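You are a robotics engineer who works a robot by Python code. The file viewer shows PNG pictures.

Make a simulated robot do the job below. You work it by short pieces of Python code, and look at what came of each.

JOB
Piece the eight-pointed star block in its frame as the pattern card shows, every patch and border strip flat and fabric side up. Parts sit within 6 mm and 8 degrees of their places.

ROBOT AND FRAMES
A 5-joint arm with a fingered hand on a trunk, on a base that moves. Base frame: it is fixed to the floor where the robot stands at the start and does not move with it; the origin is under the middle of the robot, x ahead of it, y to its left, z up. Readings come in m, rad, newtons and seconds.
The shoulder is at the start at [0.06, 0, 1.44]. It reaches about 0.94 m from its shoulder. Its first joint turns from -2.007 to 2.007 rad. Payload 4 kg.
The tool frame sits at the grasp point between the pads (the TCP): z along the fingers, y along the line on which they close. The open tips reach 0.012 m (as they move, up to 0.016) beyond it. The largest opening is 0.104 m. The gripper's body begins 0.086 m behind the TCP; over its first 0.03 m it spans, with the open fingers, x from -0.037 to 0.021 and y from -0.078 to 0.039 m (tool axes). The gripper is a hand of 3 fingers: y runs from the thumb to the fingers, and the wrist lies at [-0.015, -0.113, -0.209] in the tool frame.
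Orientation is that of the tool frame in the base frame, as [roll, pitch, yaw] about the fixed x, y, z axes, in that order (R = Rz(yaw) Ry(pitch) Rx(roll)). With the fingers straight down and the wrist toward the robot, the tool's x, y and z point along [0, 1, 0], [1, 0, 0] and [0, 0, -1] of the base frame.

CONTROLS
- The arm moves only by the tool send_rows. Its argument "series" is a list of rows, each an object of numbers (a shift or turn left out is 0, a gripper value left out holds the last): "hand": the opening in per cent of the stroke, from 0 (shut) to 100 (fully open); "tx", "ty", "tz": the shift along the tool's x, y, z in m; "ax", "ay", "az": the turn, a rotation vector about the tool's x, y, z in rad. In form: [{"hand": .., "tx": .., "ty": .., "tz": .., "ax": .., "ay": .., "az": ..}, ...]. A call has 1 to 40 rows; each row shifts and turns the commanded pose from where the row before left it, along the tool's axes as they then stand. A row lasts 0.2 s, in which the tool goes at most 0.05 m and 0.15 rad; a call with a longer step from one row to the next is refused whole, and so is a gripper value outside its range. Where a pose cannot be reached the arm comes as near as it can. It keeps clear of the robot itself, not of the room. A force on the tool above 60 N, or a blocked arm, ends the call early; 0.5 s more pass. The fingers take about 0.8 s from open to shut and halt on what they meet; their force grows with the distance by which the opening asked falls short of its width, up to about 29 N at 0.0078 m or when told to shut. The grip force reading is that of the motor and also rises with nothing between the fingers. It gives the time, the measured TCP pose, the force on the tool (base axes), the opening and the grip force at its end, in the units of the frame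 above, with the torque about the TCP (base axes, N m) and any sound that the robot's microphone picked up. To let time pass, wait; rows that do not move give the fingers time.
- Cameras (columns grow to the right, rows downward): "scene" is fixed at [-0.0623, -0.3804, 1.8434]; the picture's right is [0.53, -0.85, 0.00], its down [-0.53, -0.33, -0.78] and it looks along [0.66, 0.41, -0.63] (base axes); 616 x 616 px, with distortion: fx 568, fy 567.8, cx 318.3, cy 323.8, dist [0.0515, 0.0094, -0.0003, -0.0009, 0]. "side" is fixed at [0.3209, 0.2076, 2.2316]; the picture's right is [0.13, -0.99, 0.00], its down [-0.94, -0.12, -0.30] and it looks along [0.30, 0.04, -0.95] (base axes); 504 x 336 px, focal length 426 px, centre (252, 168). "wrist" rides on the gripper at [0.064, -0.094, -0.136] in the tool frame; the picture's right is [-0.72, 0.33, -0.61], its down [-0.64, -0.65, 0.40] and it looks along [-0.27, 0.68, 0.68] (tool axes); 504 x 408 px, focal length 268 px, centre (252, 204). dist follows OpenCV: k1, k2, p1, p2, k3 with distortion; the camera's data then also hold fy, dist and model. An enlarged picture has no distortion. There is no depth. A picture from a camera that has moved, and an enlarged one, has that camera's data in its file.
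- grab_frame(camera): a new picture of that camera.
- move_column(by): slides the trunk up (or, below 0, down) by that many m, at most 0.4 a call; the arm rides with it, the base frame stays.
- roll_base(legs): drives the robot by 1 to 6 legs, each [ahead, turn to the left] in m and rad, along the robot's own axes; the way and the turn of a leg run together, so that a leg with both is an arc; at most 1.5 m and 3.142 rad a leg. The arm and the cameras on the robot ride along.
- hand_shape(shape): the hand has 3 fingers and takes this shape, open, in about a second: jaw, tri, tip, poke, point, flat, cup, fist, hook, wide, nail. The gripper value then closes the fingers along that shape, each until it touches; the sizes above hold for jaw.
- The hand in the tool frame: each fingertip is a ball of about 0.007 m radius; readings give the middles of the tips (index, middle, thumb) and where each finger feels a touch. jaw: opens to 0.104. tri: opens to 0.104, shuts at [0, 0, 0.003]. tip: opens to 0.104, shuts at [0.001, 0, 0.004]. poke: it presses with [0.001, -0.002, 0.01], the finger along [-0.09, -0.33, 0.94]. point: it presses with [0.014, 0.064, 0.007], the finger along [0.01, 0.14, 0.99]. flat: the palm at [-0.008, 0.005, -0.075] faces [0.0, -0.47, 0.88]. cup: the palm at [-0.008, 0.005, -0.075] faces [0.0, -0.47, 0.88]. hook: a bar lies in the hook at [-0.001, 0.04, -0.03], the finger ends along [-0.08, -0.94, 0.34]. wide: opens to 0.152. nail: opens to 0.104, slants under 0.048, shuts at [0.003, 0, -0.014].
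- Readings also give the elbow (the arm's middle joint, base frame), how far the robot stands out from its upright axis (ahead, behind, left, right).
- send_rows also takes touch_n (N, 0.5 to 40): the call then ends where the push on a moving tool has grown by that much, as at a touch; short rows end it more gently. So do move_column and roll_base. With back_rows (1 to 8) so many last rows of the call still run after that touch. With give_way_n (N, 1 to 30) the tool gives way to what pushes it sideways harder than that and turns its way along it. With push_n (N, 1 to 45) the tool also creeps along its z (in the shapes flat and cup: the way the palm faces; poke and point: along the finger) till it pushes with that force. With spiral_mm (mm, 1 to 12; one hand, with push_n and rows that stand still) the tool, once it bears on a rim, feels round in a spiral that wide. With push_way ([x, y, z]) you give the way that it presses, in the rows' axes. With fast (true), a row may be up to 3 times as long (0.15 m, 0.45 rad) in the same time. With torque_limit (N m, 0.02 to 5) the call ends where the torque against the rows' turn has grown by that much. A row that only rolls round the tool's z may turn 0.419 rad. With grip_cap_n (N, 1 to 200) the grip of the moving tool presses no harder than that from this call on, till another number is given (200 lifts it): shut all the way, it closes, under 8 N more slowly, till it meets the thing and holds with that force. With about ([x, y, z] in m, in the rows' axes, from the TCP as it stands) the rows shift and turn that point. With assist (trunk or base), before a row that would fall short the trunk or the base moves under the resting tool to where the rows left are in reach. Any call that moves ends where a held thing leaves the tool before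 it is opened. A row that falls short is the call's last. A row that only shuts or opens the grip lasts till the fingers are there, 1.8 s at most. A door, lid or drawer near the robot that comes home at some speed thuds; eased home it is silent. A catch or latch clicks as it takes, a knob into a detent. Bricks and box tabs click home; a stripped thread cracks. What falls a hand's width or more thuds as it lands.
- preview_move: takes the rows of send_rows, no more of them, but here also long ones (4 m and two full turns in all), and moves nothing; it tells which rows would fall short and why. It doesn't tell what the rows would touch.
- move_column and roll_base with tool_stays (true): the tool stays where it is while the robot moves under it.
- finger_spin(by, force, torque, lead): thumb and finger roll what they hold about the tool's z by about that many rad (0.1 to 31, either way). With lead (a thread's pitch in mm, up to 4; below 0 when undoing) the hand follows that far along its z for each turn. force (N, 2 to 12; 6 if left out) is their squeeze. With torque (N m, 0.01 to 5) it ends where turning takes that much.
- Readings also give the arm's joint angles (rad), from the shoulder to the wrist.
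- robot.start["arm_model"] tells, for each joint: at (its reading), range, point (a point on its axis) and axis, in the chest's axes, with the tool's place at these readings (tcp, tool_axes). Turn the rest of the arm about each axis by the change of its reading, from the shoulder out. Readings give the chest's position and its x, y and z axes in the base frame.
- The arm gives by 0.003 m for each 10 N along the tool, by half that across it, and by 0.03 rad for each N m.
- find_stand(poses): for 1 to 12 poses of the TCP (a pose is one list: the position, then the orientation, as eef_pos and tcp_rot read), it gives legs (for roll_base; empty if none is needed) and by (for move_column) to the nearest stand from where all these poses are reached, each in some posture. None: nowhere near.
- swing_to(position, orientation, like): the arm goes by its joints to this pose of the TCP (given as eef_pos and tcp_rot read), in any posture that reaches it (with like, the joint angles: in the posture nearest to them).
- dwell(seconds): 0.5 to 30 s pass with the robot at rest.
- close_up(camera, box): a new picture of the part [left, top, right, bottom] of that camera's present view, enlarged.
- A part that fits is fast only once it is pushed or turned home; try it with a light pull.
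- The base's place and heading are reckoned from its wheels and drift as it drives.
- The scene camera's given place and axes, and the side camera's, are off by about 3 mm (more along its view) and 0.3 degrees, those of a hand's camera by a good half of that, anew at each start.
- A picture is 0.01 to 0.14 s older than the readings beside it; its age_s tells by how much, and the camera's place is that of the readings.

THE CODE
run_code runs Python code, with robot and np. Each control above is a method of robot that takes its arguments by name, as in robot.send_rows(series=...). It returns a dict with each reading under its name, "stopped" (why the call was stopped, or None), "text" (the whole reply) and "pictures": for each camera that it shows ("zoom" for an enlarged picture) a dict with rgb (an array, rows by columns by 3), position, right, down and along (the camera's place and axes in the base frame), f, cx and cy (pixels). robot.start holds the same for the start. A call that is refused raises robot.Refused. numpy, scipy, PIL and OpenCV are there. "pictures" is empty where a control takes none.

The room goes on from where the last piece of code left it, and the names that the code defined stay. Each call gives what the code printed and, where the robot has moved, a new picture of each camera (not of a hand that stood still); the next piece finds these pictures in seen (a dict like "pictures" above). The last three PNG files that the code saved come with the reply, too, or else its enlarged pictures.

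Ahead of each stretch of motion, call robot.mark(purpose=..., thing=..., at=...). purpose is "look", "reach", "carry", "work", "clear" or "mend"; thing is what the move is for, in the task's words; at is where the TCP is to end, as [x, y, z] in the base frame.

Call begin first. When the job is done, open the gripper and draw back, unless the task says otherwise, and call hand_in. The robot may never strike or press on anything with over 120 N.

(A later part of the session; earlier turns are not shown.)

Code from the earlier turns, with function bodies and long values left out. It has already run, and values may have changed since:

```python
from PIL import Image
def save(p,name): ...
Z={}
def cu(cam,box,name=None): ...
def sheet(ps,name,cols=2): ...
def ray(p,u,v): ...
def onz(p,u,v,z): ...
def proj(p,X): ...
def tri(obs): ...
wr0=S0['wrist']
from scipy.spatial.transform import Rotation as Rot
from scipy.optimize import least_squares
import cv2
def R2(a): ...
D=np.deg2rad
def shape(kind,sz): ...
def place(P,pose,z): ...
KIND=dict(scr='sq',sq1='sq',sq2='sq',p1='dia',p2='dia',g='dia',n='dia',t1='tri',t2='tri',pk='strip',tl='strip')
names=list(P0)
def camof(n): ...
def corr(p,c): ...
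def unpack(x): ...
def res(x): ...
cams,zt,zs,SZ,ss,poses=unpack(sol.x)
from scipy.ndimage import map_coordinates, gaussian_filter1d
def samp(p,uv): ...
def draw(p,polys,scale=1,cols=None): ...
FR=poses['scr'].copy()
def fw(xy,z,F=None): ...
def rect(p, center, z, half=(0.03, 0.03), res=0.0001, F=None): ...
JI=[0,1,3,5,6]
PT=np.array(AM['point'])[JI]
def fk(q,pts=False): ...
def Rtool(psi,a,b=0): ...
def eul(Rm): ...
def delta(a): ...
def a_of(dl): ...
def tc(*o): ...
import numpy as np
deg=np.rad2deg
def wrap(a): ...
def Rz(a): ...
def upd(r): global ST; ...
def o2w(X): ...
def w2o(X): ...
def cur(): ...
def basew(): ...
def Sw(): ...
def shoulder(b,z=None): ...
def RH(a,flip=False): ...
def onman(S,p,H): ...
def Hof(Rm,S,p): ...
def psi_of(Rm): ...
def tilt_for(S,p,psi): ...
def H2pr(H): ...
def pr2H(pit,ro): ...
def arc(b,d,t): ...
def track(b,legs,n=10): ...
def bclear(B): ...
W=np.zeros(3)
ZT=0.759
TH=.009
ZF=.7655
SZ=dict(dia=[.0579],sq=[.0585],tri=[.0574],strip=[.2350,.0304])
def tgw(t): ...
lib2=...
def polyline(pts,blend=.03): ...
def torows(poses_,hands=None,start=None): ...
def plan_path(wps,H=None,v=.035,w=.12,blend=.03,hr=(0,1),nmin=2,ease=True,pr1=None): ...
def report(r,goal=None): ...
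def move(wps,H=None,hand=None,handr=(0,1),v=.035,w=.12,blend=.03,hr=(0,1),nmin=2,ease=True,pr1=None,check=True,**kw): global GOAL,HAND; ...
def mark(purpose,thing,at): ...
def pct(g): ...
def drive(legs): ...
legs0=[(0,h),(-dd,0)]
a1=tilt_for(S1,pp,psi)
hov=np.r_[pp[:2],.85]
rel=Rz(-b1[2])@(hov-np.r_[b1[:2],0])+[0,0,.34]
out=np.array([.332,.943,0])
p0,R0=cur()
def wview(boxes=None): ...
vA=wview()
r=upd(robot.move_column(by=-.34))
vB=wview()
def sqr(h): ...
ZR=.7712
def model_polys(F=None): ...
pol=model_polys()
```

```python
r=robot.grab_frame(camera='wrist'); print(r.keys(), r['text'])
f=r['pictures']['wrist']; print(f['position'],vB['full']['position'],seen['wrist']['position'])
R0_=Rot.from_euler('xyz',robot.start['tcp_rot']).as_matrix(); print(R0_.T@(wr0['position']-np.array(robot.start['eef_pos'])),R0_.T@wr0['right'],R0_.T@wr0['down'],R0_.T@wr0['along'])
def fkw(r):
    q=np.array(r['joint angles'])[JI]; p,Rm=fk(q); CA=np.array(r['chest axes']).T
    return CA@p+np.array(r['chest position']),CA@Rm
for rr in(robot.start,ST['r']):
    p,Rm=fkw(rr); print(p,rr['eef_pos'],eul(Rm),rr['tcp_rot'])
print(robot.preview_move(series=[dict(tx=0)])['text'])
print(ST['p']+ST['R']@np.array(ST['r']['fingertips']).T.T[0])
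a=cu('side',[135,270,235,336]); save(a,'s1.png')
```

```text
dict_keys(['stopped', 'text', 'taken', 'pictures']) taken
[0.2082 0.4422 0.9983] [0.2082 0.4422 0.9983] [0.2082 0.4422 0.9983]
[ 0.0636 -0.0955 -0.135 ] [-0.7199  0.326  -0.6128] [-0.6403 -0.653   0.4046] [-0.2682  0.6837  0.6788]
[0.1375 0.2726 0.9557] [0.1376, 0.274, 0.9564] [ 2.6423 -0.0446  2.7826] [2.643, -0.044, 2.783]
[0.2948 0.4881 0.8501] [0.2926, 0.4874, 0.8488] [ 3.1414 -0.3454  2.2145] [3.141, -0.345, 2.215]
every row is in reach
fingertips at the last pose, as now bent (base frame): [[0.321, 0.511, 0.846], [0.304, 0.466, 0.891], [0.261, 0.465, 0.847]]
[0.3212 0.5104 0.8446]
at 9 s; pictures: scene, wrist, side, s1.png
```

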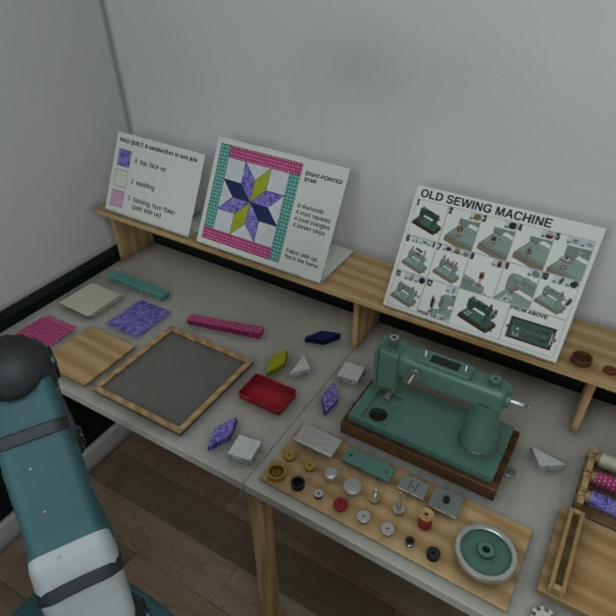

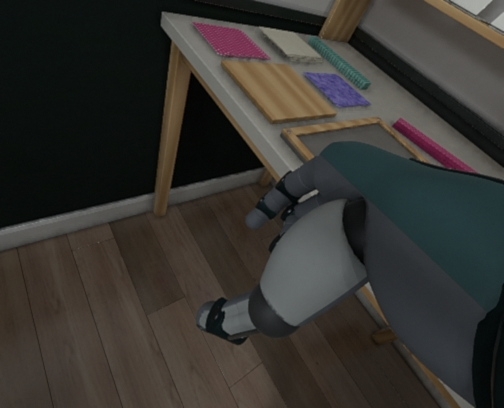

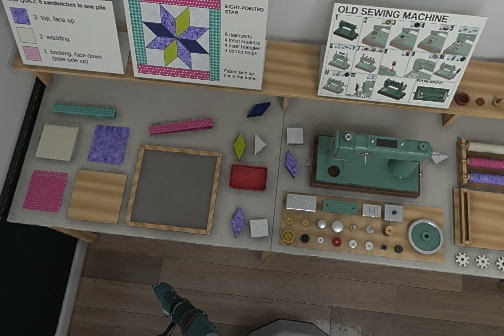

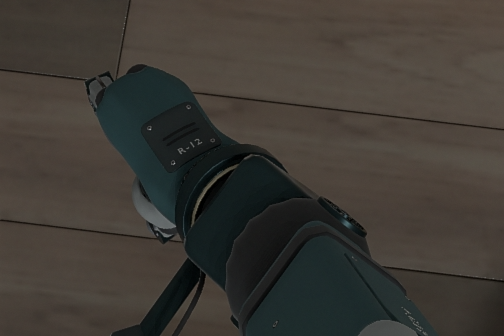

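```python
mark('reach','purple diamond',hov)
r=drive(legs0); print(r['text'])
v1=wview()
pol=model_polys()
sheet([draw(v1['z'][i],pol) for i in(3,4,6,7)],'s1.png')
Image.fromarray(draw(v1['full'],pol,2)).save('s2.png')
```

```text
t 17.4 p [0.5738 0.2914 0.8481] gap 0.0619 grip 0.0 F [0.1, -0.3, 0.2]
base [0.1674 0.6938] -103.30429046208742 out [0.356, 0.286, 0.524, 0.326]
t: 17.4
eef_pos: [0.5738, 0.2914, 0.8481]
tcp_rot: [-3.138, -0.348, 0.405]
force: [0.1, -0.3, 0.2]
wrist_torque: [-0.04, -0.03, 0.0]
finger_gap: 0.0619
gripper_force: 0.0
shape: tip
fingertips: [[-0.0003, 0.0367, 0.0044], [-0.0093, -0.0036, -0.0471], [0.0002, -0.0394, 0.0026]]
joint angles: [-1.068, 0.625, 0.0, 2.117, 0.0, -0.321, 0.546]
elbow: [0.3203, 0.4781, 1.3543]
trunk travel left (down, up): [-0.613, 0.377]
robot x, y, heading: [0.1674, 0.6938, -1.803]
stands out: [0.356, 0.286, 0.524, 0.326]
chest position: [0.1663, 0.6893, 1.1008]
chest axes: [[-0.2303, -0.9731, 0.0009], [0.9731, -0.2303, -0.0002], [0.0004, 0.0008, 1.0]]
at 17 s; pictures: scene, wrist, side, s1.png, s2.png
```

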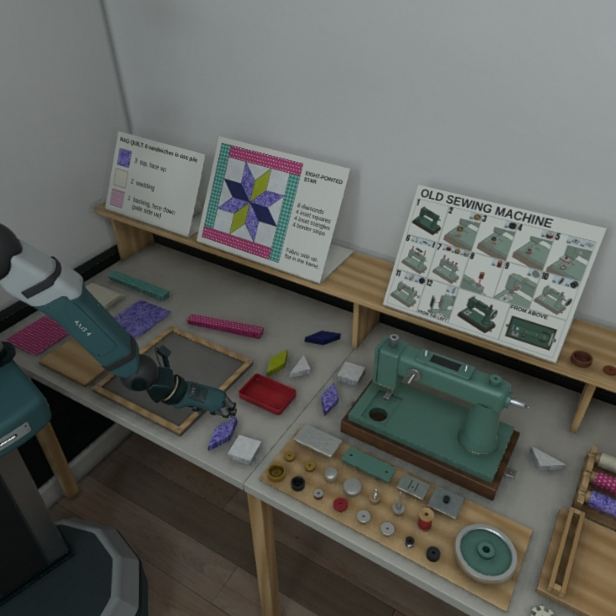

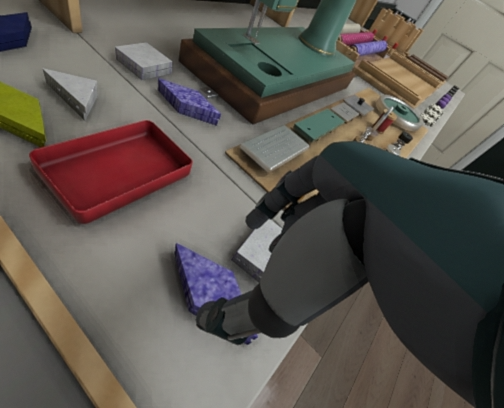

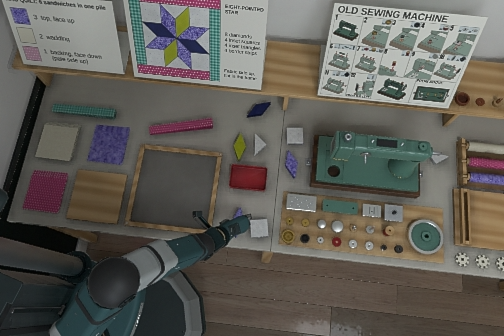

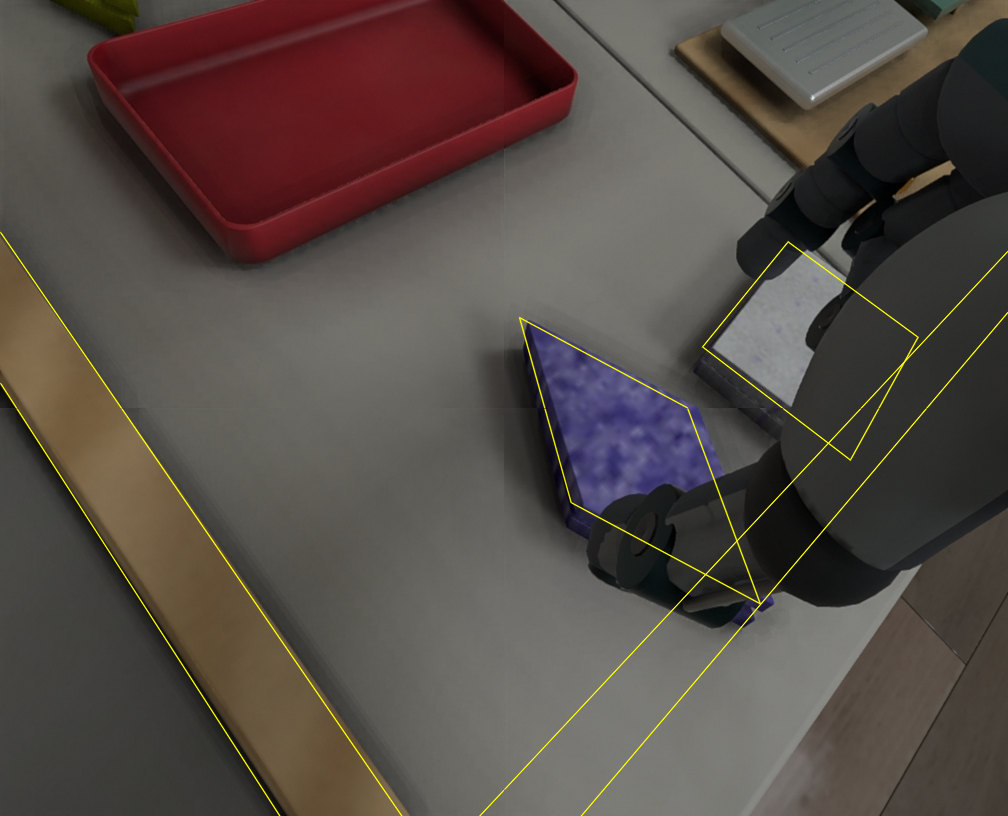

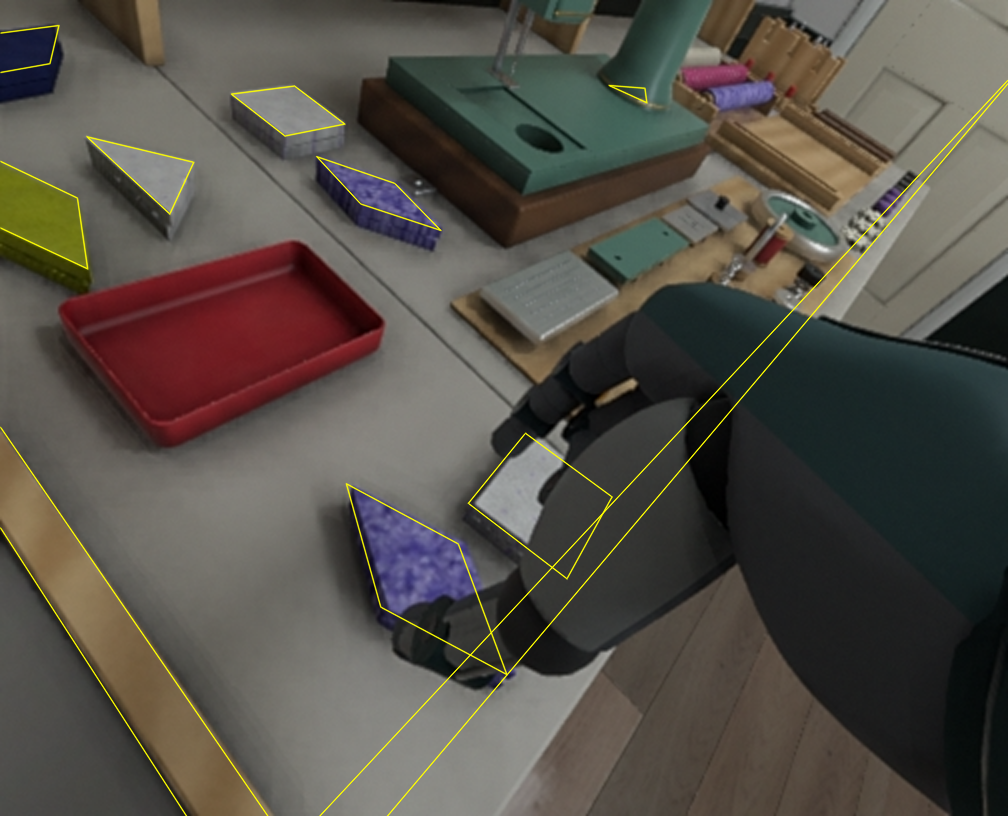

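```python
vis=r'''
from scipy.ndimage import gaussian_filter
def mosaic(v):
    z=v['z']; im=np.vstack([np.hstack([np.asarray(z[3*j+i]['rgb']) for i in range(3)]) for j in range(3)])
    q=dict(z[0]); q['rgb']=im; return q
def T4(Rm,p): T=np.eye(4); T[:3,:3]=Rm; T[:3,3]=p; return T
def Tp(pose,z): return T4(Rz(pose[2]),[pose[0],pose[1],z])
def Tv(x): return T4(Rot.from_rotvec(x[3:6]).as_matrix(),x[:3])
def inv(T): return np.linalg.inv(T)
def app(T,X): return np.asarray(X)@T[:3,:3].T+T[:3,3]
def orth(M): u,_,vt=np.linalg.svd(M); return u@vt
def camT(p): return T4(orth(np.c_[p['right'],p['down'],p['along']]),p['position'])
def TW(): return T4(Rz(W[2]),[W[0],W[1],0])
def pr_(pic,Tc,X):
    Y=(np.asarray(X)-Tc[:3,3])@Tc[:3,:3]; z=np.maximum(Y[...,2],1e-3)
    return np.stack([pic['cx']+pic['f']*Y[...,0]/z,pic['cy']+pic['f']*Y[...,1]/z],-1)
def feat(pic):
    if '_f' not in pic:
        im=np.asarray(pic['rgb']).astype('float32'); L=np.log(im+12); l=L.mean(2,keepdims=True)
        pic['_f']=cv2.GaussianBlur((l*.8+(L-l)*2).astype('float32'),(0,0),.6)
    return pic['_f']
def sampf(F,uv):
    sh=uv.shape[:-1]; u=uv.reshape(-1,2)-.5
    return np.stack([map_coordinates(F[...,c],[u[:,1],u[:,0]],order=1,mode='nearest') for c in range(3)],1).reshape(*sh,3)
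PALM=np.array([[252,290],[262,262],[275,225],[270,205],[300,160],[318,148],[335,136],[365,136],[410,152],[504,172],[504,408],[470,408],[440,392],[395,345],[365,295],[310,325],[280,343],[255,335]])*3
def handmask(v,pic):
    m=np.zeros(pic['rgb'].shape[:2],'uint8'); cv2.fillPoly(m,[PALM.astype(np.int32)],1)
    t=v['tips']
    for tip,base,rad in((t[0],(325,175),.0105),(t[2],(290,295),.0105),(t[1],(310,205),.011)):
        Y=app(inv(HE),tip); uv=pr_(pic,HE,tip); rp=pic['f']*rad/np.linalg.norm(Y)*1.1
        cv2.circle(m,tuple(int(x) for x in uv),int(rp),1,-1)
        up=tip+np.array([0,np.sign(tip[1])*.002,-.016]); uv2=pr_(pic,HE,up)
        cv2.line(m,tuple(int(x) for x in uv),tuple(int(x) for x in uv2),1,int(2*rp))
        cv2.line(m,tuple(int(x) for x in uv2),(base[0]*3,base[1]*3),1,int(2.3*rp))
    return m
def mk(kind,T,name,free=None,h=TH,bottom=True,top=True):
    P=shape(kind,SZ[kind]); return dict(P=P,T=T.copy(),name=name,free=free,h=h,kind=kind,bottom=bottom,top=top)
def frame_objs(F=None):
    F=FR if F is None else F; T=Tp(F,ZR); o=[]
    for k in range(4):
        P=np.array([[HO,HO],[HI,HO],[HI,-HO],[HO,-HO]])@R2(k*np.pi/2).T
        o.append(dict(P=P,T=T.copy(),name='frame',free=None,h=ZR-ZF,kind='rim',bottom=False,top=True))
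    return o
def segs_of(o,C,L=.012):
    P=o['P']; n=len(P); out=[]; Cl=app(inv(o['T']),C)
    for i in range(n):
        a,b=P[i],P[(i+1)%n]; d=b-a; ln=np.linalg.norm(d); d=d/ln; nr=np.array([d[1],-d[0]])
        m0=.003
        if o['kind']=='rim':
            if i in(0,2): continue
            m0=.02
        facing=(Cl[:2]-a)@nr
        k=max(1,int(round((ln-2*m0)/(L*(1.6 if ln>.1 else 1))))); ts=np.linspace(m0,ln-m0,k+1)
        for t0,t1 in zip(ts[:-1],ts[1:]):
            if o['top']: out.append((np.r_[a+d*t0,0],np.r_[a+d*t1,0],np.r_[nr,0],'near' if facing>0 else 'far'))
            if o['bottom'] and facing>.03: out.append((np.r_[a+d*t0,-o['h']],np.r_[a+d*t1,-o['h']],np.array([0,0,-1.]),'bot'))
    return out
def occluded(X,C,objs,skip):
    oc=np.zeros(len(X),bool)
    for o in objs:
        if o is skip: continue
        Ti=inv(o['T']); x=app(Ti,X); c=app(Ti,C); d=c-x; P=o['P']; t0=np.full(len(X),1e-3); t1=np.ones(len(X))
        pl=[(np.array([0,0,1.]),-.0003),(np.array([0,0,-1.]),o['h']-.0003)]
        for i in range(len(P)):
            e=P[(i+1)%len(P)]-P[i]; nr=np.array([e[1],-e[0],0])/np.linalg.norm(e); pl.append((nr,nr[:2]@P[i]+.0002))
        for nr,off in pl:
            num=off-x@nr; den=d@nr; t=num/np.where(abs(den)<1e-9,1e-9,den)
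            t1=np.where(den>=0,np.minimum(t1,t),t1); t0=np.where(den<0,np.maximum(t0,t),t0)
        oc|=t0<t1
    return oc
def visible(pic,Tc,objs,mask,maxd=.6):
    C=Tc[:3,3]; out=[]; h,w=pic['rgb'].shape[:2]
    for j,o in enumerate(objs):
        sg=segs_of(o,C)
        if not sg: continue
        A=np.array([s[0] for s in sg]);B=np.array([s[1] for s in sg]); ok=np.ones(len(sg),bool)
        for t in(0,.5,1):
            X=app(o['T'],A+(B-A)*t); uv=pr_(pic,Tc,X); z=(X-C)@Tc[:3,2]
            ok&=(z>.03)&(np.linalg.norm(X-C,axis=1)<maxd)&(uv[:,0]>6)&(uv[:,1]>6)&(uv[:,0]<w-6)&(uv[:,1]<h-6)
            if mask is not None: ok&=mask[np.clip(uv[:,1].astype(int),0,h-1),np.clip(uv[:,0].astype(int),0,w-1)]==0
            if ok.any(): ok&=~occluded(X,C,[q for q in objs if not(q['kind']=='rim' and o['kind']=='rim')],o)
        out+=[(j,)+sg[i] for i in np.where(ok)[0]]
    return out
def geom(pic,Tc,objs,sg):
    A=np.array([app(objs[s[0]]['T'],s[1]) for s in sg]);B=np.array([app(objs[s[0]]['T'],s[2]) for s in sg]);N=np.array([objs[s[0]]['T'][:3,:3]@s[3] for s in sg])
    a,b=pr_(pic,Tc,A),pr_(pic,Tc,B); t=b-a; t/=np.linalg.norm(t,axis=1)[:,None]; n=np.c_[t[:,1],-t[:,0]]
    e=pr_(pic,Tc,(A+B)/2+N*.001)-pr_(pic,Tc,(A+B)/2); sc=(e*n).sum(1); n*=np.sign(sc)[:,None]
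    return a,b,n,np.abs(sc)
def profiles(pic,a,b,n,R):
    ds=np.arange(-R,R+.01,.5); ts=np.linspace(0,1,14)
    uv=a[:,None,None]+(b-a)[:,None,None]*ts[None,None,:,None]+n[:,None,None]*ds[None,:,None,None]
    Pf=sampf(feat(pic),uv).mean(2); G=gaussian_filter1d(Pf,2.,axis=1,order=1)*2
    return ds,Pf,G
def response(pic,a,b,n,R,sg,objs):
    ds,Pf,G=profiles(pic,a,b,n,R+8); g=np.linalg.norm(G,axis=2); lum=G.sum(2)
    for i,s in enumerate(sg):
        o=objs[s[0]]; col=o.get('col')
        if s[4]=='near' and o['kind']!='rim': g[i]*=np.where(lum[i]<0,1,.3)
        if col is not None and s[4]!='bot':
            ins=np.roll(Pf[i],7,axis=0); ch=lambda c:c-c.mean(-1,keepdims=True)
            dd=np.sqrt((np.linalg.norm(ch(ins)-ch(col),axis=1)/(.22+.25*np.linalg.norm(ch(col))))**2+((ins.mean(1)-col.mean())/.33)**2); g[i]*=np.exp(-.5*dd**2)*.9+.1
    return ds[16:-16],g[:,16:-16]
def setcols(pic,Tc,objs,mask):
    h,w=pic['rgb'].shape[:2]; rs=np.random.RandomState(0)
    for o in objs:
        o['col']=None
        if not o['top']: continue
        wt=rs.dirichlet(np.ones(len(o['P']))*1.2,300); X=app(o['T'],np.c_[wt@o['P'],np.zeros(300)]); uv=pr_(pic,Tc,X)
        ok=((X-Tc[:3,3])@Tc[:3,2]>.03)&(uv[:,0]>2)&(uv[:,1]>2)&(uv[:,0]<w-2)&(uv[:,1]<h-2)
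        if mask is not None: ok&=mask[np.clip(uv[:,1].astype(int),0,h-1),np.clip(uv[:,0].astype(int),0,w-1)]==0
        ok&=~occluded(X,Tc[:3,3],objs,o) if o['kind']!='rim' else True
        if ok.sum()>8: o['col']=np.median(sampf(feat(pic),uv[ok]),0)
def coarse(pic,Tc,objs,mask,which=None,rng=.012,step=.001,maxd=.6):
    # best planar shift of the chosen objects (all: the camera instead)
    sg=[s for s in visible(pic,Tc,objs,mask,maxd) if which is None or objs[s[0]]['name'] in which]
    if not sg: return np.zeros(3),0
    a,b,n,sc=geom(pic,Tc,objs,sg); M=np.array([app(objs[s[0]]['T'],(s[1]+s[2])/2) for s in sg]); u0=pr_(pic,Tc,M)
    J=np.stack([((pr_(pic,Tc,M+e*.001)-u0)*n).sum(1)/.001 for e in np.eye(3)[:2]],1)
    R=int(min(110,np.abs(J).max()*rng*1.3+4)); ds,g=response(pic,a,b,n,R,sg,[dict(o,col=None) for o in objs]); g=gaussian_filter1d(np.minimum(g,.12),3,axis=1)
    gr=np.arange(-rng,rng+1e-9,step/2); Gd=np.stack(np.meshgrid(gr,gr),-1).reshape(-1,2); sc_=np.zeros(len(Gd))
    for i in range(len(sg)): sc_+=np.interp(Gd@J[i],ds,g[i],left=0,right=0)
    k=sc_.argmax(); return np.r_[Gd[k],0],sc_[k]/len(sg)
def fit(pic,Tc0,objs,mask,csig=(.02,.02,.0006,D(.1),D(.1),D(1.5)),ranges=(2.5,1.5,1.0,.7),maxd=.6,verbose=True):
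    # objs with free=(6 sigmas) move too; camera correction is in room axes about the camera
    T0=[o['T'].copy() for o in objs]; grp=[]
    for o in objs:
        if o['free'] is not None and o['name'] not in grp: grp.append(o['name'])
    first={g:[i for i,o in enumerate(objs) if o['name']==g][0] for g in grp}
    sig=np.concatenate([csig]+[objs[first[g]]['free'] for g in grp]); x=np.zeros(len(sig))
    def setx(x):
        y=x*sig; Tc=T4(Rot.from_rotvec(y[3:6]).as_matrix()@Tc0[:3,:3],Tc0[:3,3]+y[:3])
        for k,g in enumerate(grp):
            z=y[6+6*k:12+6*k]; c=T0[first[g]][:3,3]; Rm=Rot.from_rotvec(z[3:]).as_matrix(); M=T4(Rm,c-Rm@c+z[:3])
            for i,o in enumerate(objs):
                if o['name']==g: o['T']=M@T0[i]
        return Tc
    for rg in ranges:
        Tc=setx(x); setcols(pic,Tc,objs,mask); sg=visible(pic,Tc,objs,mask,maxd); a,b,n,sc=geom(pic,Tc,objs,sg)
        ppm=pic['f']*.001/np.linalg.norm(np.array([app(objs[s[0]]['T'],s[1]) for s in sg])-Tc[:3,3],axis=1)
        rp=np.maximum(rg*ppm,1.5); ds,g=response(pic,a,b,n,int(rp.max()*1.6+2),sg,objs)
        gw=g*np.exp(-.5*(ds[None]/rp[:,None])**2)*(np.abs(ds[None])<=1.6*rp[:,None])
        pk=np.zeros_like(g,bool); pk[:,1:-1]=(g[:,1:-1]>=g[:,:-2])&(g[:,1:-1]>g[:,2:]); k=np.clip((gw*pk).argmax(1),1,len(ds)-2); I=np.arange(len(sg))
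        den=g[I,k-1]-2*g[I,k]+g[I,k+1]; off=ds[k]+.25*np.clip((g[I,k-1]-g[I,k+1])/np.where(den<0,den,-1),-2,2)
        good=(g[I,k]>.018)&pk[I,k]; wt=np.clip(g[I,k]/.08,0,1)*good
        wt*=np.array([{'near':1,'far':1,'bot':.5}[s[4]]*(.7 if objs[s[0]]['kind']=='rim' else 1) for s in sg])
        meas=(a+b)/2+n*off[:,None]; Al=np.array([np.r_[s[1],1] for s in sg]); Bl=np.array([np.r_[s[2],1] for s in sg]); oi=np.array([s[0] for s in sg])
        def rr(x):
            Tc=setx(x); Ts=np.array([o['T'] for o in objs])[oi]
            u=(pr_(pic,Tc,np.einsum('nij,nj->ni',Ts,Al)[:,:3])+pr_(pic,Tc,np.einsum('nij,nj->ni',Ts,Bl)[:,:3]))/2
            return ((u-meas)*n).sum(1)
        s0=np.maximum(.5,.25*rg*ppm)
        def ff(x):
            e=rr(x)/s0; return np.r_[wt*np.sign(e)*np.sqrt(2*np.log1p(e*e/2)),x]
        so=least_squares(ff,x,diff_step=None,method='lm',max_nfev=12*(len(x)+1)); x=so.x
    Tc=setx(x); e=rr(x); Cv=np.linalg.inv(so.jac.T@so.jac); sd=np.sqrt(np.diag(Cv))*sig
    info=dict(sg=sg,e=e,good=good,meas=meas,n=n,wt=wt,sd=sd,y=x*sig,ppm=ppm,grp=grp)
    if verbose:
        u=np.array([1000]*3+[57.3]*3)
        print('cam d',np.round(info['y'][:6]*u,2),'sd',np.round(sd[:6]*u,2),'n',good.sum(),'/',len(sg),'mad px %.2f'%np.median(np.abs(e[good])))
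        for k,g in enumerate(grp):
            m=np.array([objs[s[0]]['name']==g for s in sg])&good
            if m.sum(): print('  ',g,'d',np.round(info['y'][6+6*k:12+6*k]*u,2),'sd',np.round(sd[6+6*k:12+6*k]*u,2),'n',m.sum(),'mad %.2f'%np.median(np.abs(e[m])))
    return Tc,info
def overlay(pic,Tc,objs,info,box=None,scale=1,extra=(),mask=None,gain=1.35):
    im=np.clip(np.asarray(pic['rgb']).astype(float)*gain,0,255).astype('uint8')
    x0,y0,x1,y1=[int(t) for t in (box if box is not None else [0,0,im.shape[1],im.shape[0]])]
    x0,y0=max(x0,0),max(y0,0)
    if mask is not None: im[cv2.morphologyEx(mask,cv2.MORPH_GRADIENT,np.ones((2,2),'uint8'))>0]=(0,120,255)
    im=cv2.resize(im[y0:y1,x0:x1],None,fx=scale,fy=scale,interpolation=cv2.INTER_AREA if scale<1 else cv2.INTER_CUBIC)
    f=lambda u:tuple(int(t) for t in np.round(((u-[x0,y0])*scale-.5)*16))
    if info is not None:
        a,b,n,sc=geom(pic,Tc,objs,info['sg'])
        for i in range(len(a)):
            c=(255,255,0) if info['good'][i] and abs(info['e'][i])<1.5 else (255,0,0)
            cv2.line(im,f(a[i]*.8+b[i]*.2),f(a[i]*.2+b[i]*.8),c,1,cv2.LINE_AA,4)
    for P in extra:
        uv=pr_(pic,Tc,P)
        if np.abs(uv).max()<5e3:
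            for i in range(len(uv)): cv2.line(im,f(uv[i]),f(uv[(i+1)%len(uv)]),(0,255,255),1,cv2.LINE_AA,4)
    return im
'''
exec(vis)
HO,HI=.1503,.1348
HEs=[inv(T4(v['R'],v['p']))@camT(v['full']) for v in(vA,vB,v1)]+[inv(T4(R0_,robot.start['eef_pos']))@camT(wr0)]
HE0=T4(orth(sum(h[:3,:3] for h in HEs)),np.mean([h[:3,3] for h in HEs],0)); HE=HE0.copy(); print(HE0)
print([(z['cx'],z['cy']) for z in v1['z']][:4])
PL=(.002,.002,1e-5,1e-5,1e-5,D(3))
ZTOP=.777
def stack_objs(free=PL):
    o=[]
    for n in names[1:]:
        if NST[n]>0: o.append(mk(KIND[n],Tp(poses[n],ZT+TH*NST[n]),n,free,bottom=NST[n]==1))
    return o
NST={n:2 for n in names[1:]}
pic=mosaic(v1); mask=handmask(v1,pic); objs=frame_objs()+stack_objs((.0005,.0005,1e-5,1e-5,1e-5,D(.4)))
Tc=TW()@camT(pic); d,s=coarse(pic,Tc,objs,mask); print(d,s); Tc[:3,3]-=d
Tc1,info=fit(pic,Tc,objs,mask,csig=(.02,.02,.003,D(.3),D(.3),D(1.5)))
Image.fromarray(overlay(pic,Tc1,objs,info,box=[0,0,1000,1224],mask=mask)).save('s1.png')
```

```text
[[-0.7194 -0.6408 -0.2681  0.0637]
 [ 0.3265 -0.6526  0.6837 -0.0952]
 [-0.6131  0.4044  0.6787 -0.1357]
 [ 0.      0.      0.      1.    ]]
[(756.0, 612.0), (252.0, 612.0), (-252.0, 612.0), (756.0, 204.0)]
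[ 0.0005 -0.0005  0.    ] 0.07141299212137714
cam d [ 4.39  1.02 -2.68 -0.03 -0.07 -0.52] sd [0.42 0.36 0.59 0.09 0.06 0.04] n 86 / 86 mad px 0.19
   sq1 d [ 0.38  0.21 -0.   -0.    0.   -0.06] sd [0.33 0.32 0.01 0.   0.   0.38] n 2 mad 0.10
   sq2 d [-0.58  0.14 -0.    0.   -0.    0.16] sd [0.33 0.28 0.01 0.   0.   0.31] n 16 mad 0.19
   p1 d [ 0.59 -0.15  0.   -0.   -0.    0.19] sd [0.3  0.23 0.01 0.   0.   0.21] n 8 mad 0.12
   p2 d [ 0.07  0.06  0.   -0.    0.    0.74] sd [0.33 0.3  0.01 0.   0.   0.23] n 16 mad 0.21
   g d [-0.17 -0.31 -0.    0.    0.    0.49] sd [0.31 0.17 0.01 0.   0.   0.19] n 9 mad 0.12
   n d [ 0.11 -0.24  0.    0.    0.   -0.05] sd [0.41 0.29 0.01 0.   0.   0.27] n 7 mad 0.06
   t1 d [-0.4  -0.11  0.   -0.   -0.    0.29] sd [0.27 0.19 0.01 0.   0.   0.21] n 14 mad 0.38
at 17 s; pictures: s1.png
```

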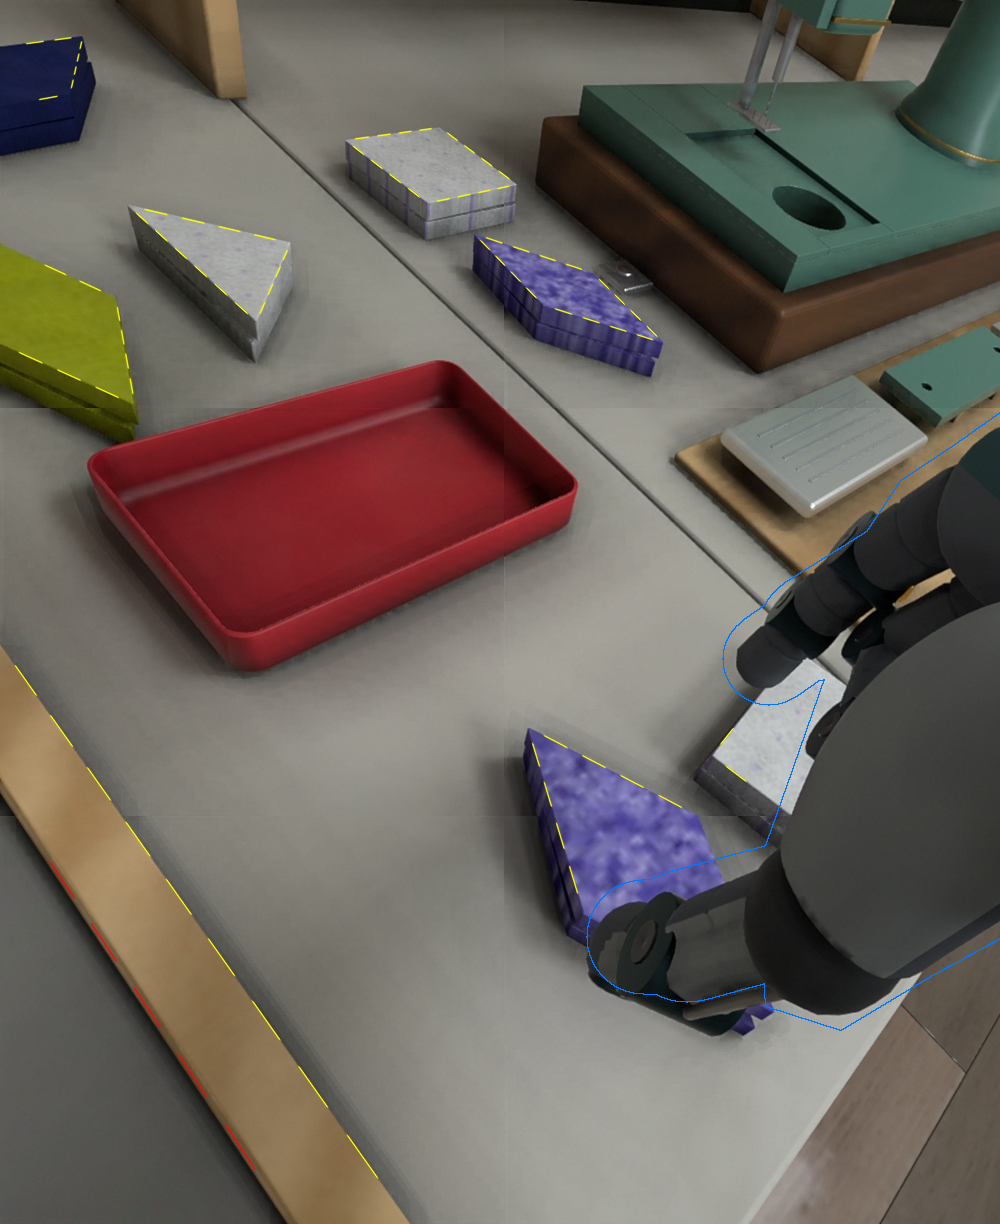

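```python
def ballring(c,r,HE_):
    d=c-HE_[:3,3]; L=np.linalg.norm(d); d/=L; u=np.cross(d,[0,0,1.]); u/=np.linalg.norm(u); w=np.cross(d,u)
    t=np.linspace(0,2*np.pi,40,endpoint=False); return c-d*r*r/L+r*np.sqrt(1-(r/L)**2)*(np.outer(np.cos(t),u)+np.outer(np.sin(t),w))
w5=cu('wrist',[220,190,304,258],'w5'); w6=cu('wrist',[180,285,264,353],'w6')
tips0=np.array(robot.start['fingertips']); tips1=np.array(ST['r']['fingertips'])
ims=[]
for p,tp in((Z['w3'],tips0[:2]),(Z['w4'],tips0[2:]),(w5,tips1[:1]),(w6,tips1[2:])):
    ims.append(overlay(p,HE0,[],None,extra=[ballring(t,.007,HE0) for t in tp],gain=2.0))
    print([pr_(p,HE0,t) for t in tp],p['f'])
sheet(ims,'s1.png')
```

```text
[array([148.2844, 210.5901]), array([235.6625, 287.0983])] 1606.7
[array([188.703 , 257.8136])] 1285.3
[array([217.1814, 176.1938])] 1606.7
[array([206.3246, 163.3887])] 1606.7
at 17 s; pictures: s1.png
```

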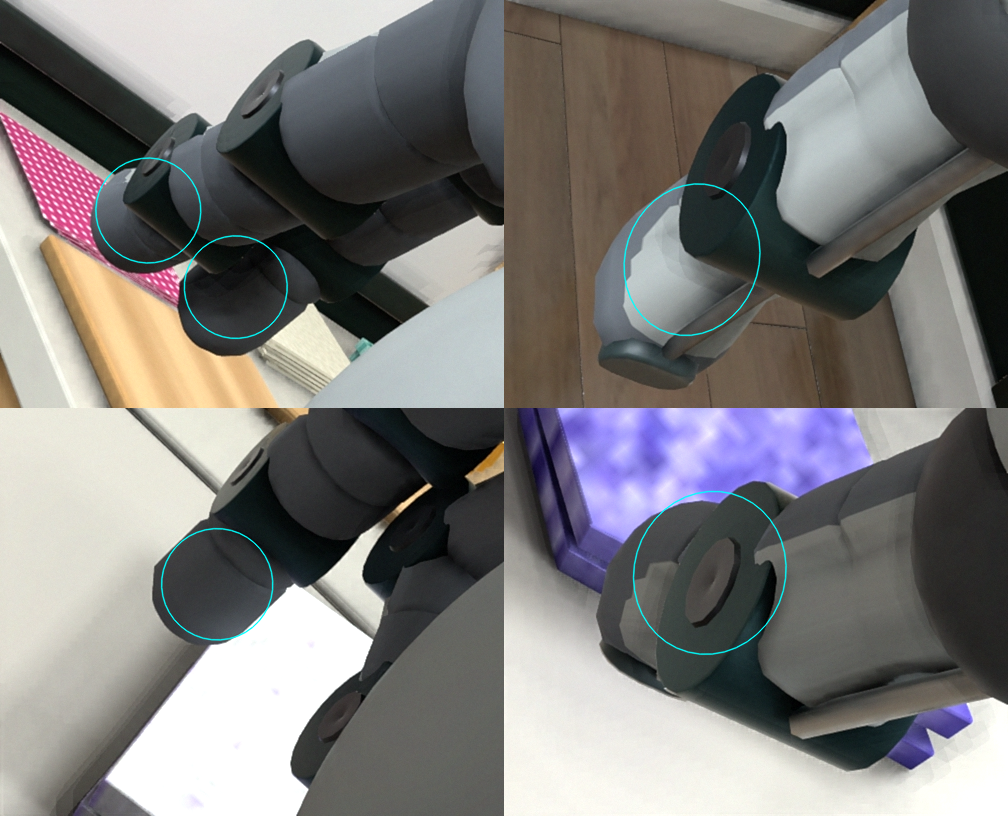

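```python
lib3=r'''
def rd_pose(): return o2w(ST['p'])+[0,0,ZOFF],Rz(W[2])@ST['R']
def cur(): return EST[:3,3].copy(),EST[:3,:3].copy()
def Sw():
    p,Rm=cur(); pf,Rf=fk(ST['q']); return p+Rm@Rf.T@(PT[1]-pf)
def relocate(Tc,pic=None):
    # tool pose in the room from the fitted camera pose; refresh the wheel-frame map
    global EST,W,ZOFF
    EST=Tc@inv(HE); To=T4(ST['R'],ST['p'])
    if pic is not None:
        T2=camT(pic)@inv(HE); To=T4(orth(To[:3,:3]+T2[:3,:3]),(To[:3,3]+T2[:3,3])/2)
    M=EST[:3,:3]@To[:3,:3].T; th=np.arctan2(M[1,0]-M[0,1],M[0,0]+M[1,1]); t=EST[:3,3]-Rz(th)@To[:3,3]
    W=np.array([t[0],t[1],th]); ZH.append(t[2]); ZOFF=float(np.mean(ZH[-8:]))
    print('W',np.round(W[:2]*1000,1),np.round(deg(th),2),'dz %.1f mean %.1f'%(t[2]*1000,ZOFF*1000))
def report(r,goal=None):
    p,Rm=rd_pose(); s='t %.1f p %s gap %.4f grip %.1f F %s'%(r['t'],p,r['finger_gap'],r['gripper_force'],r['force'])
    if goal is not None: s+=' err mm %s deg %s'%(np.round((p-goal[0])*1000,1),np.round(deg(Rot.from_matrix(Rm@goal[1].T).as_rotvec()),2))
    if r['stopped']: s+=' STOP '+str(r['stopped'])
    for l in r['text'].split('\n'):
        if any(k in l for k in('sound','touch','short','heard','feel')): s+=' | '+l
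    print(s)
def send(ps,hands=None,check=True,**kw):
    global EST,GOAL
    rows=torows(ps,hands)
    if check:
        t=robot.preview_move(series=rows)['text']
        if 'every row is in reach' not in t:
            print('PREVIEW',t); raise Exception('falls short')
    far=np.linalg.norm(ps[-1][0]-EST[:3,3])
    r=upd(robot.send_rows(series=rows,**kw)); GOAL=ps[-1]; report(r,GOAL); p,Rm=rd_pose()
    k=1. if r['stopped'] else (.5 if far>.12 else (.15 if far>.001 else 0))
    EST=T4(orth(GOAL[1]*(1-k)+Rm*k),GOAL[0]*(1-k)+p*k); return r
def move(wps,H=None,hand=None,handr=(0,1),v=.035,w=.12,blend=.03,hr=(0,1),nmin=2,ease=True,pr1=None,check=True,**kw):
    ps,u=plan_path(wps,H,v,w,blend,hr,nmin,ease,pr1)
    hands=None if hand is None else [hand if x>=handr[0] else None for x in u]
    return send(ps,hands,check,**kw)
def grip(hand,**kw):
    r=upd(robot.send_rows(series=[dict(hand=float(hand))],**kw)); report(r,cur()); print('tips',r['fingertips'][0],r['fingertips'][2]); return r
def drive(legs):
    global EST
    r=upd(robot.roll_base(legs=[[float(a),float(b)] for a,b in legs])); p,Rm=rd_pose(); EST=T4(Rm,p); report(r); print('base',basew()[:2],np.round(deg(basew()[2]),1)); return r
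def pdist(X,o):
    x=app(inv(o['T']),X); P=o['P']; dz=max(x[2],-o['h']-x[2],0); best=1e9; ins=True
    for i in range(len(P)):
        a,b=P[i],P[(i+1)%len(P)]; e=b-a; t=np.clip((x[:2]-a)@e/(e@e),0,1); best=min(best,np.linalg.norm(a+t*e-x[:2]))
        if e[0]*(x[1]-a[1])-e[1]*(x[0]-a[0])<0: ins=False
    return np.hypot(0 if ins else best,dz)
def tips_at(g): return np.array([[-.0005,g/2+.0058,.0046],[.0002,-g/2-.0084,.0027]])
def ballclear(p,Rm,g,objs):
    out=[]
    for t in tips_at(g):
        X=p+Rm@t; d=sorted((round((pdist(X,o)-.0073)*1000,1),o['name']) for o in objs); out.append([(float(a),b) for a,b in d[:3]])
    return out
def pose2(T): return np.array([T[0,3],T[1,3],np.arctan2(T[1,0],T[0,0])])
def getobj(objs,n): return [o for o in objs if o['name']==n][0]
def grasp_pose(M,psi,g,zball):
    # M: xy of the middle between the two tips; zball: mean height of their middles
    S=Sw(); mid=tips_at(g).mean(0); p=np.r_[M[:2],zball]
    for _ in range(4):
        a=tilt_for(S,p,psi); Rm=onman(S,p,RH(a))[0]; p=np.r_[M[:2],zball]-Rm@mid
    return p,Rm,a
'''
exec(lib3)
ZH=[]; ZOFF=0; relocate(Tc1,pic)
for n in('p1','sq1','p2','sq2','g','n','t1'): poses[n]=pose2(getobj(objs,n)['T'])
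print(Sw(),o2w(ST['S']))
pp=poses['p1']; psi=pp[2]-D(67.5)
pg,Rg,ag=grasp_pose(pp[:2],psi,.041,.777-.0034); print(pg,deg(ag),ballclear(pg,Rg,.049,objs))
mark('reach','purple diamond',pg)
r=move([pg+[0,0,.03],pg],RH(ag),hand=pct(.049),v=.02,hr=(0,.6))
print(r['fingertips'])
v2=wview(); pic=mosaic(v2); mask=handmask(v2,pic); objs=frame_objs()+stack_objs((.0004,.0004,1e-5,1e-5,1e-5,D(.3)))
Tc2,info=fit(pic,EST@HE,objs,mask,csig=(.002,.002,.002,D(.2),D(.2),D(.3)))
Image.fromarray(overlay(pic,Tc2,objs,info,box=[300,450,1000,1100],mask=mask)).save('s1.png')
save(cu('scene',[185,385,285,485]),'s2.png')
```

```text
W [0.2 6.9] -0.52 dz -1.6 mean -1.6
[0.1587 0.6372 1.0982] [0.1581 0.6365 1.101 ]
[0.581  0.2896 0.7771] 20.31042481670215 [[(3.6, 'sq1'), (3.8, 'p1'), (111.4, 'frame')], [(3.8, 'p1'), (52.7, 'frame'), (58.7, 'frame')]]
t 18.9 p [0.5794 0.2877 0.7787] gap 0.0481 grip 0.0 F [-0.1, -0.7, -0.8] err mm [-1.6 -1.9  1.6] deg [ 0.05  0.24 -0.01]
[[0.0003, 0.0314, 0.0033], [-0.0093, -0.0036, -0.0471], [-0.0001, -0.0326, 0.0029]]
cam d [ 0.22 -0.76 -0.47 -0.03  0.05  0.02] sd [0.53 0.26 0.53 0.08 0.07 0.06] n 55 / 55 mad px 0.22
   sq2 d [-0.36 -0.05 -0.    0.   -0.   -0.02] sd [0.31 0.3  0.01 0.   0.   0.28] n 8 mad 0.07
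   p1 d [ 0.24  0.15  0.   -0.   -0.    0.05] sd [0.34 0.28 0.01 0.   0.   0.21] n 7 mad 0.16
   p2 d [ 0.08  0.16  0.   -0.   -0.    0.15] sd [0.3  0.29 0.01 0.   0.   0.22] n 16 mad 0.25
   g d [-0.02 -0.07 -0.   -0.   -0.    0.11] sd [0.38 0.22 0.01 0.   0.   0.2 ] n 4 mad 0.31
   t1 d [ 0.05  0.08  0.   -0.   -0.    0.05] sd [0.31 0.23 0.01 0.   0.   0.17] n 14 mad 0.24
at 19 s; pictures: scene, wrist, side, s1.png, s2.png
```

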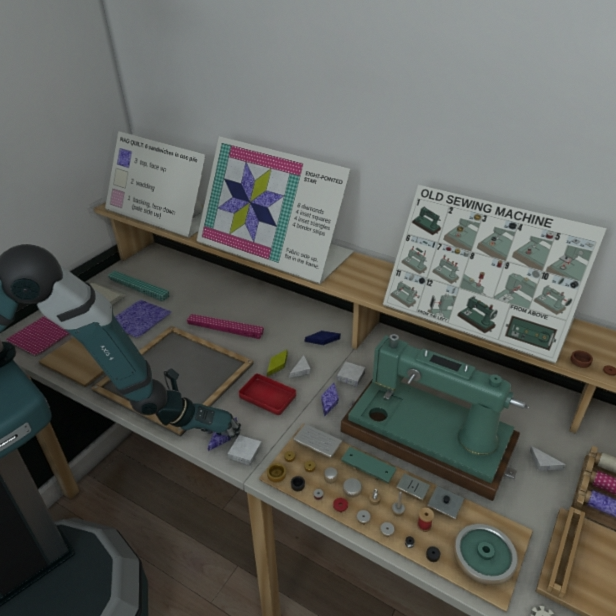

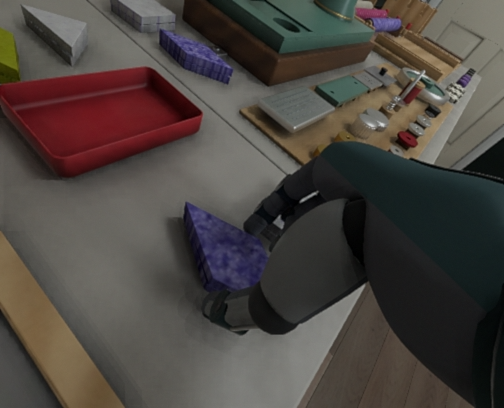

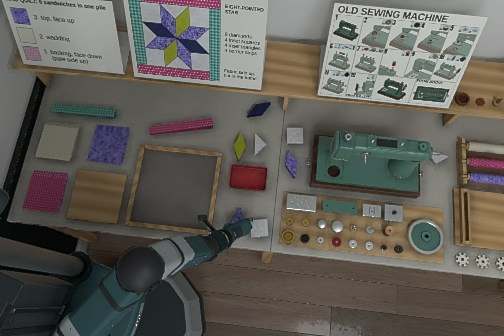

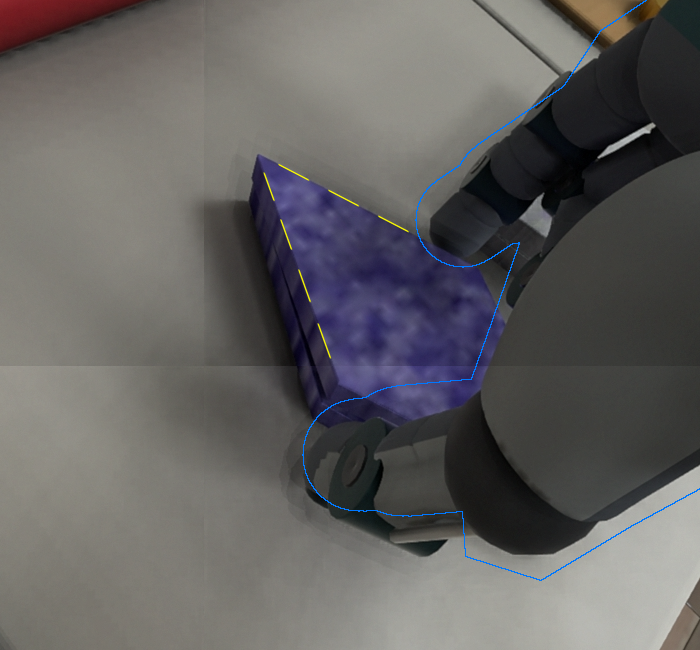

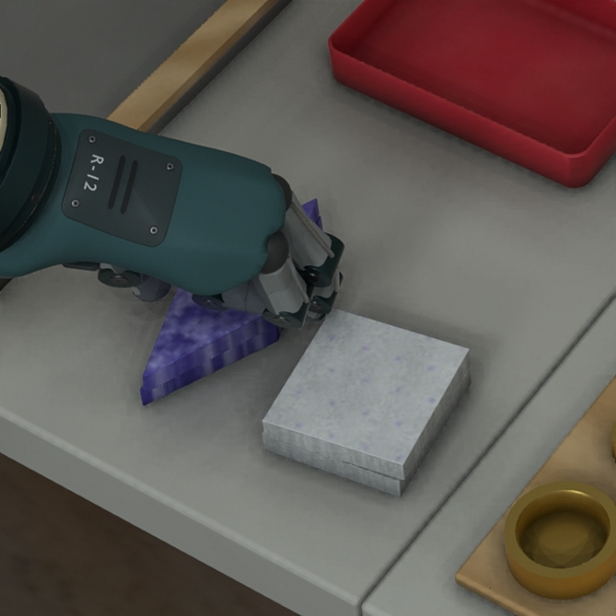

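```python
relocate(Tc2,pic)
r=grip(0,grip_cap_n=8); print(r['text'])
v3=wview(); pic=mosaic(v3); mask=handmask(v3,pic); objs=frame_objs()+stack_objs((.0004,.0004,1e-5,1e-5,1e-5,D(.3)))
getobj(objs,'p1')['free']=(.003,.003,1e-5,1e-5,1e-5,D(3)); getobj(objs,'p1')['bottom']=True
Tc3,info=fit(pic,EST@HE,objs,mask,csig=(.0005,.0005,.0005,D(.2),D(.2),D(.2)))
im1=overlay(pic,Tc3,objs,info,box=[400,500,1000,1100])
sheet([im1,cu('scene',[195,395,265,465])],'s1.png')
```

```text
W [1.  8.5] -0.55 dz -3.0 mean -2.3
t 20.2 p [0.5814 0.2899 0.7767] gap 0.0348 grip 8.0 F [-0.3, -0.3, 0.5] err mm [ 0.5  1.5 -0.2] deg [ 0.19 -0.11  0.06] | touch: [[0.0006, 0.02, 0.005], -, [0.0005, -0.0212, 0.0023]]
tips [-0.0001, 0.0258, 0.0042] [0.0006, -0.0258, 0.0034]
t: 20.2
eef_pos: [0.5777, 0.287, 0.779]
tcp_rot: [-3.139, -0.356, 0.403]
force: [-0.3, -0.3, 0.5]
mean force: [0.04, -0.18, 0.17]
wrist_torque: [-0.01, 0.02, -0.01]
finger_gap: 0.0348
gripper_force: 8.0
shape: tip
fingertips: [[-0.0001, 0.0258, 0.0042], [-0.0091, -0.0035, -0.0515], [0.0006, -0.0258, 0.0034]]
touch: [[0.0006, 0.02, 0.005], -, [0.0005, -0.0212, 0.0023]]
joint angles: [-1.068, 0.829, 0.0, 2.039, 0.0, -0.449, 0.552]
elbow: [0.357, 0.4435, 1.3007]
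joints allow a turn about the tool's z of: [0.0, 0.0]
trunk travel left (down, up): [-0.613, 0.377]
robot x, y, heading: [0.1673, 0.6934, -1.803]
stands out: [0.36, 0.286, 0.524, 0.326]
chest position: [0.1654, 0.6882, 1.1]
chest axes: [[-0.2304, -0.9731, 0.0], [0.9731, -0.2304, -0.0002], [0.0002, -0.0001, 1.0]]
cam d [ 0.39 -0.09 -0.15  0.06  0.    0.06] sd [0.44 0.21 0.4  0.07 0.07 0.05] n 57 / 57 mad px 0.22
   sq2 d [-0.36 -0.05 -0.    0.   -0.   -0.  ] sd [0.31 0.3  0.01 0.   0.   0.28] n 8 mad 0.08
   p1 d [-0.1   0.2   0.    0.   -0.    0.65] sd [0.41 0.3  0.01 0.   0.   0.33] n 9 mad 0.15
   p2 d [ 0.07  0.1   0.   -0.   -0.    0.15] sd [0.3  0.28 0.01 0.   0.   0.22] n 16 mad 0.27
   g d [-0.01 -0.03 -0.   -0.   -0.    0.1 ] sd [0.38 0.21 0.01 0.   0.   0.18] n 4 mad 0.23
   t1 d [ 0.05  0.1   0.   -0.   -0.    0.06] sd [0.31 0.22 0.01 0.   0.   0.17] n 14 mad 0.25
at 20 s; pictures: scene, wrist, side, s1.png
```

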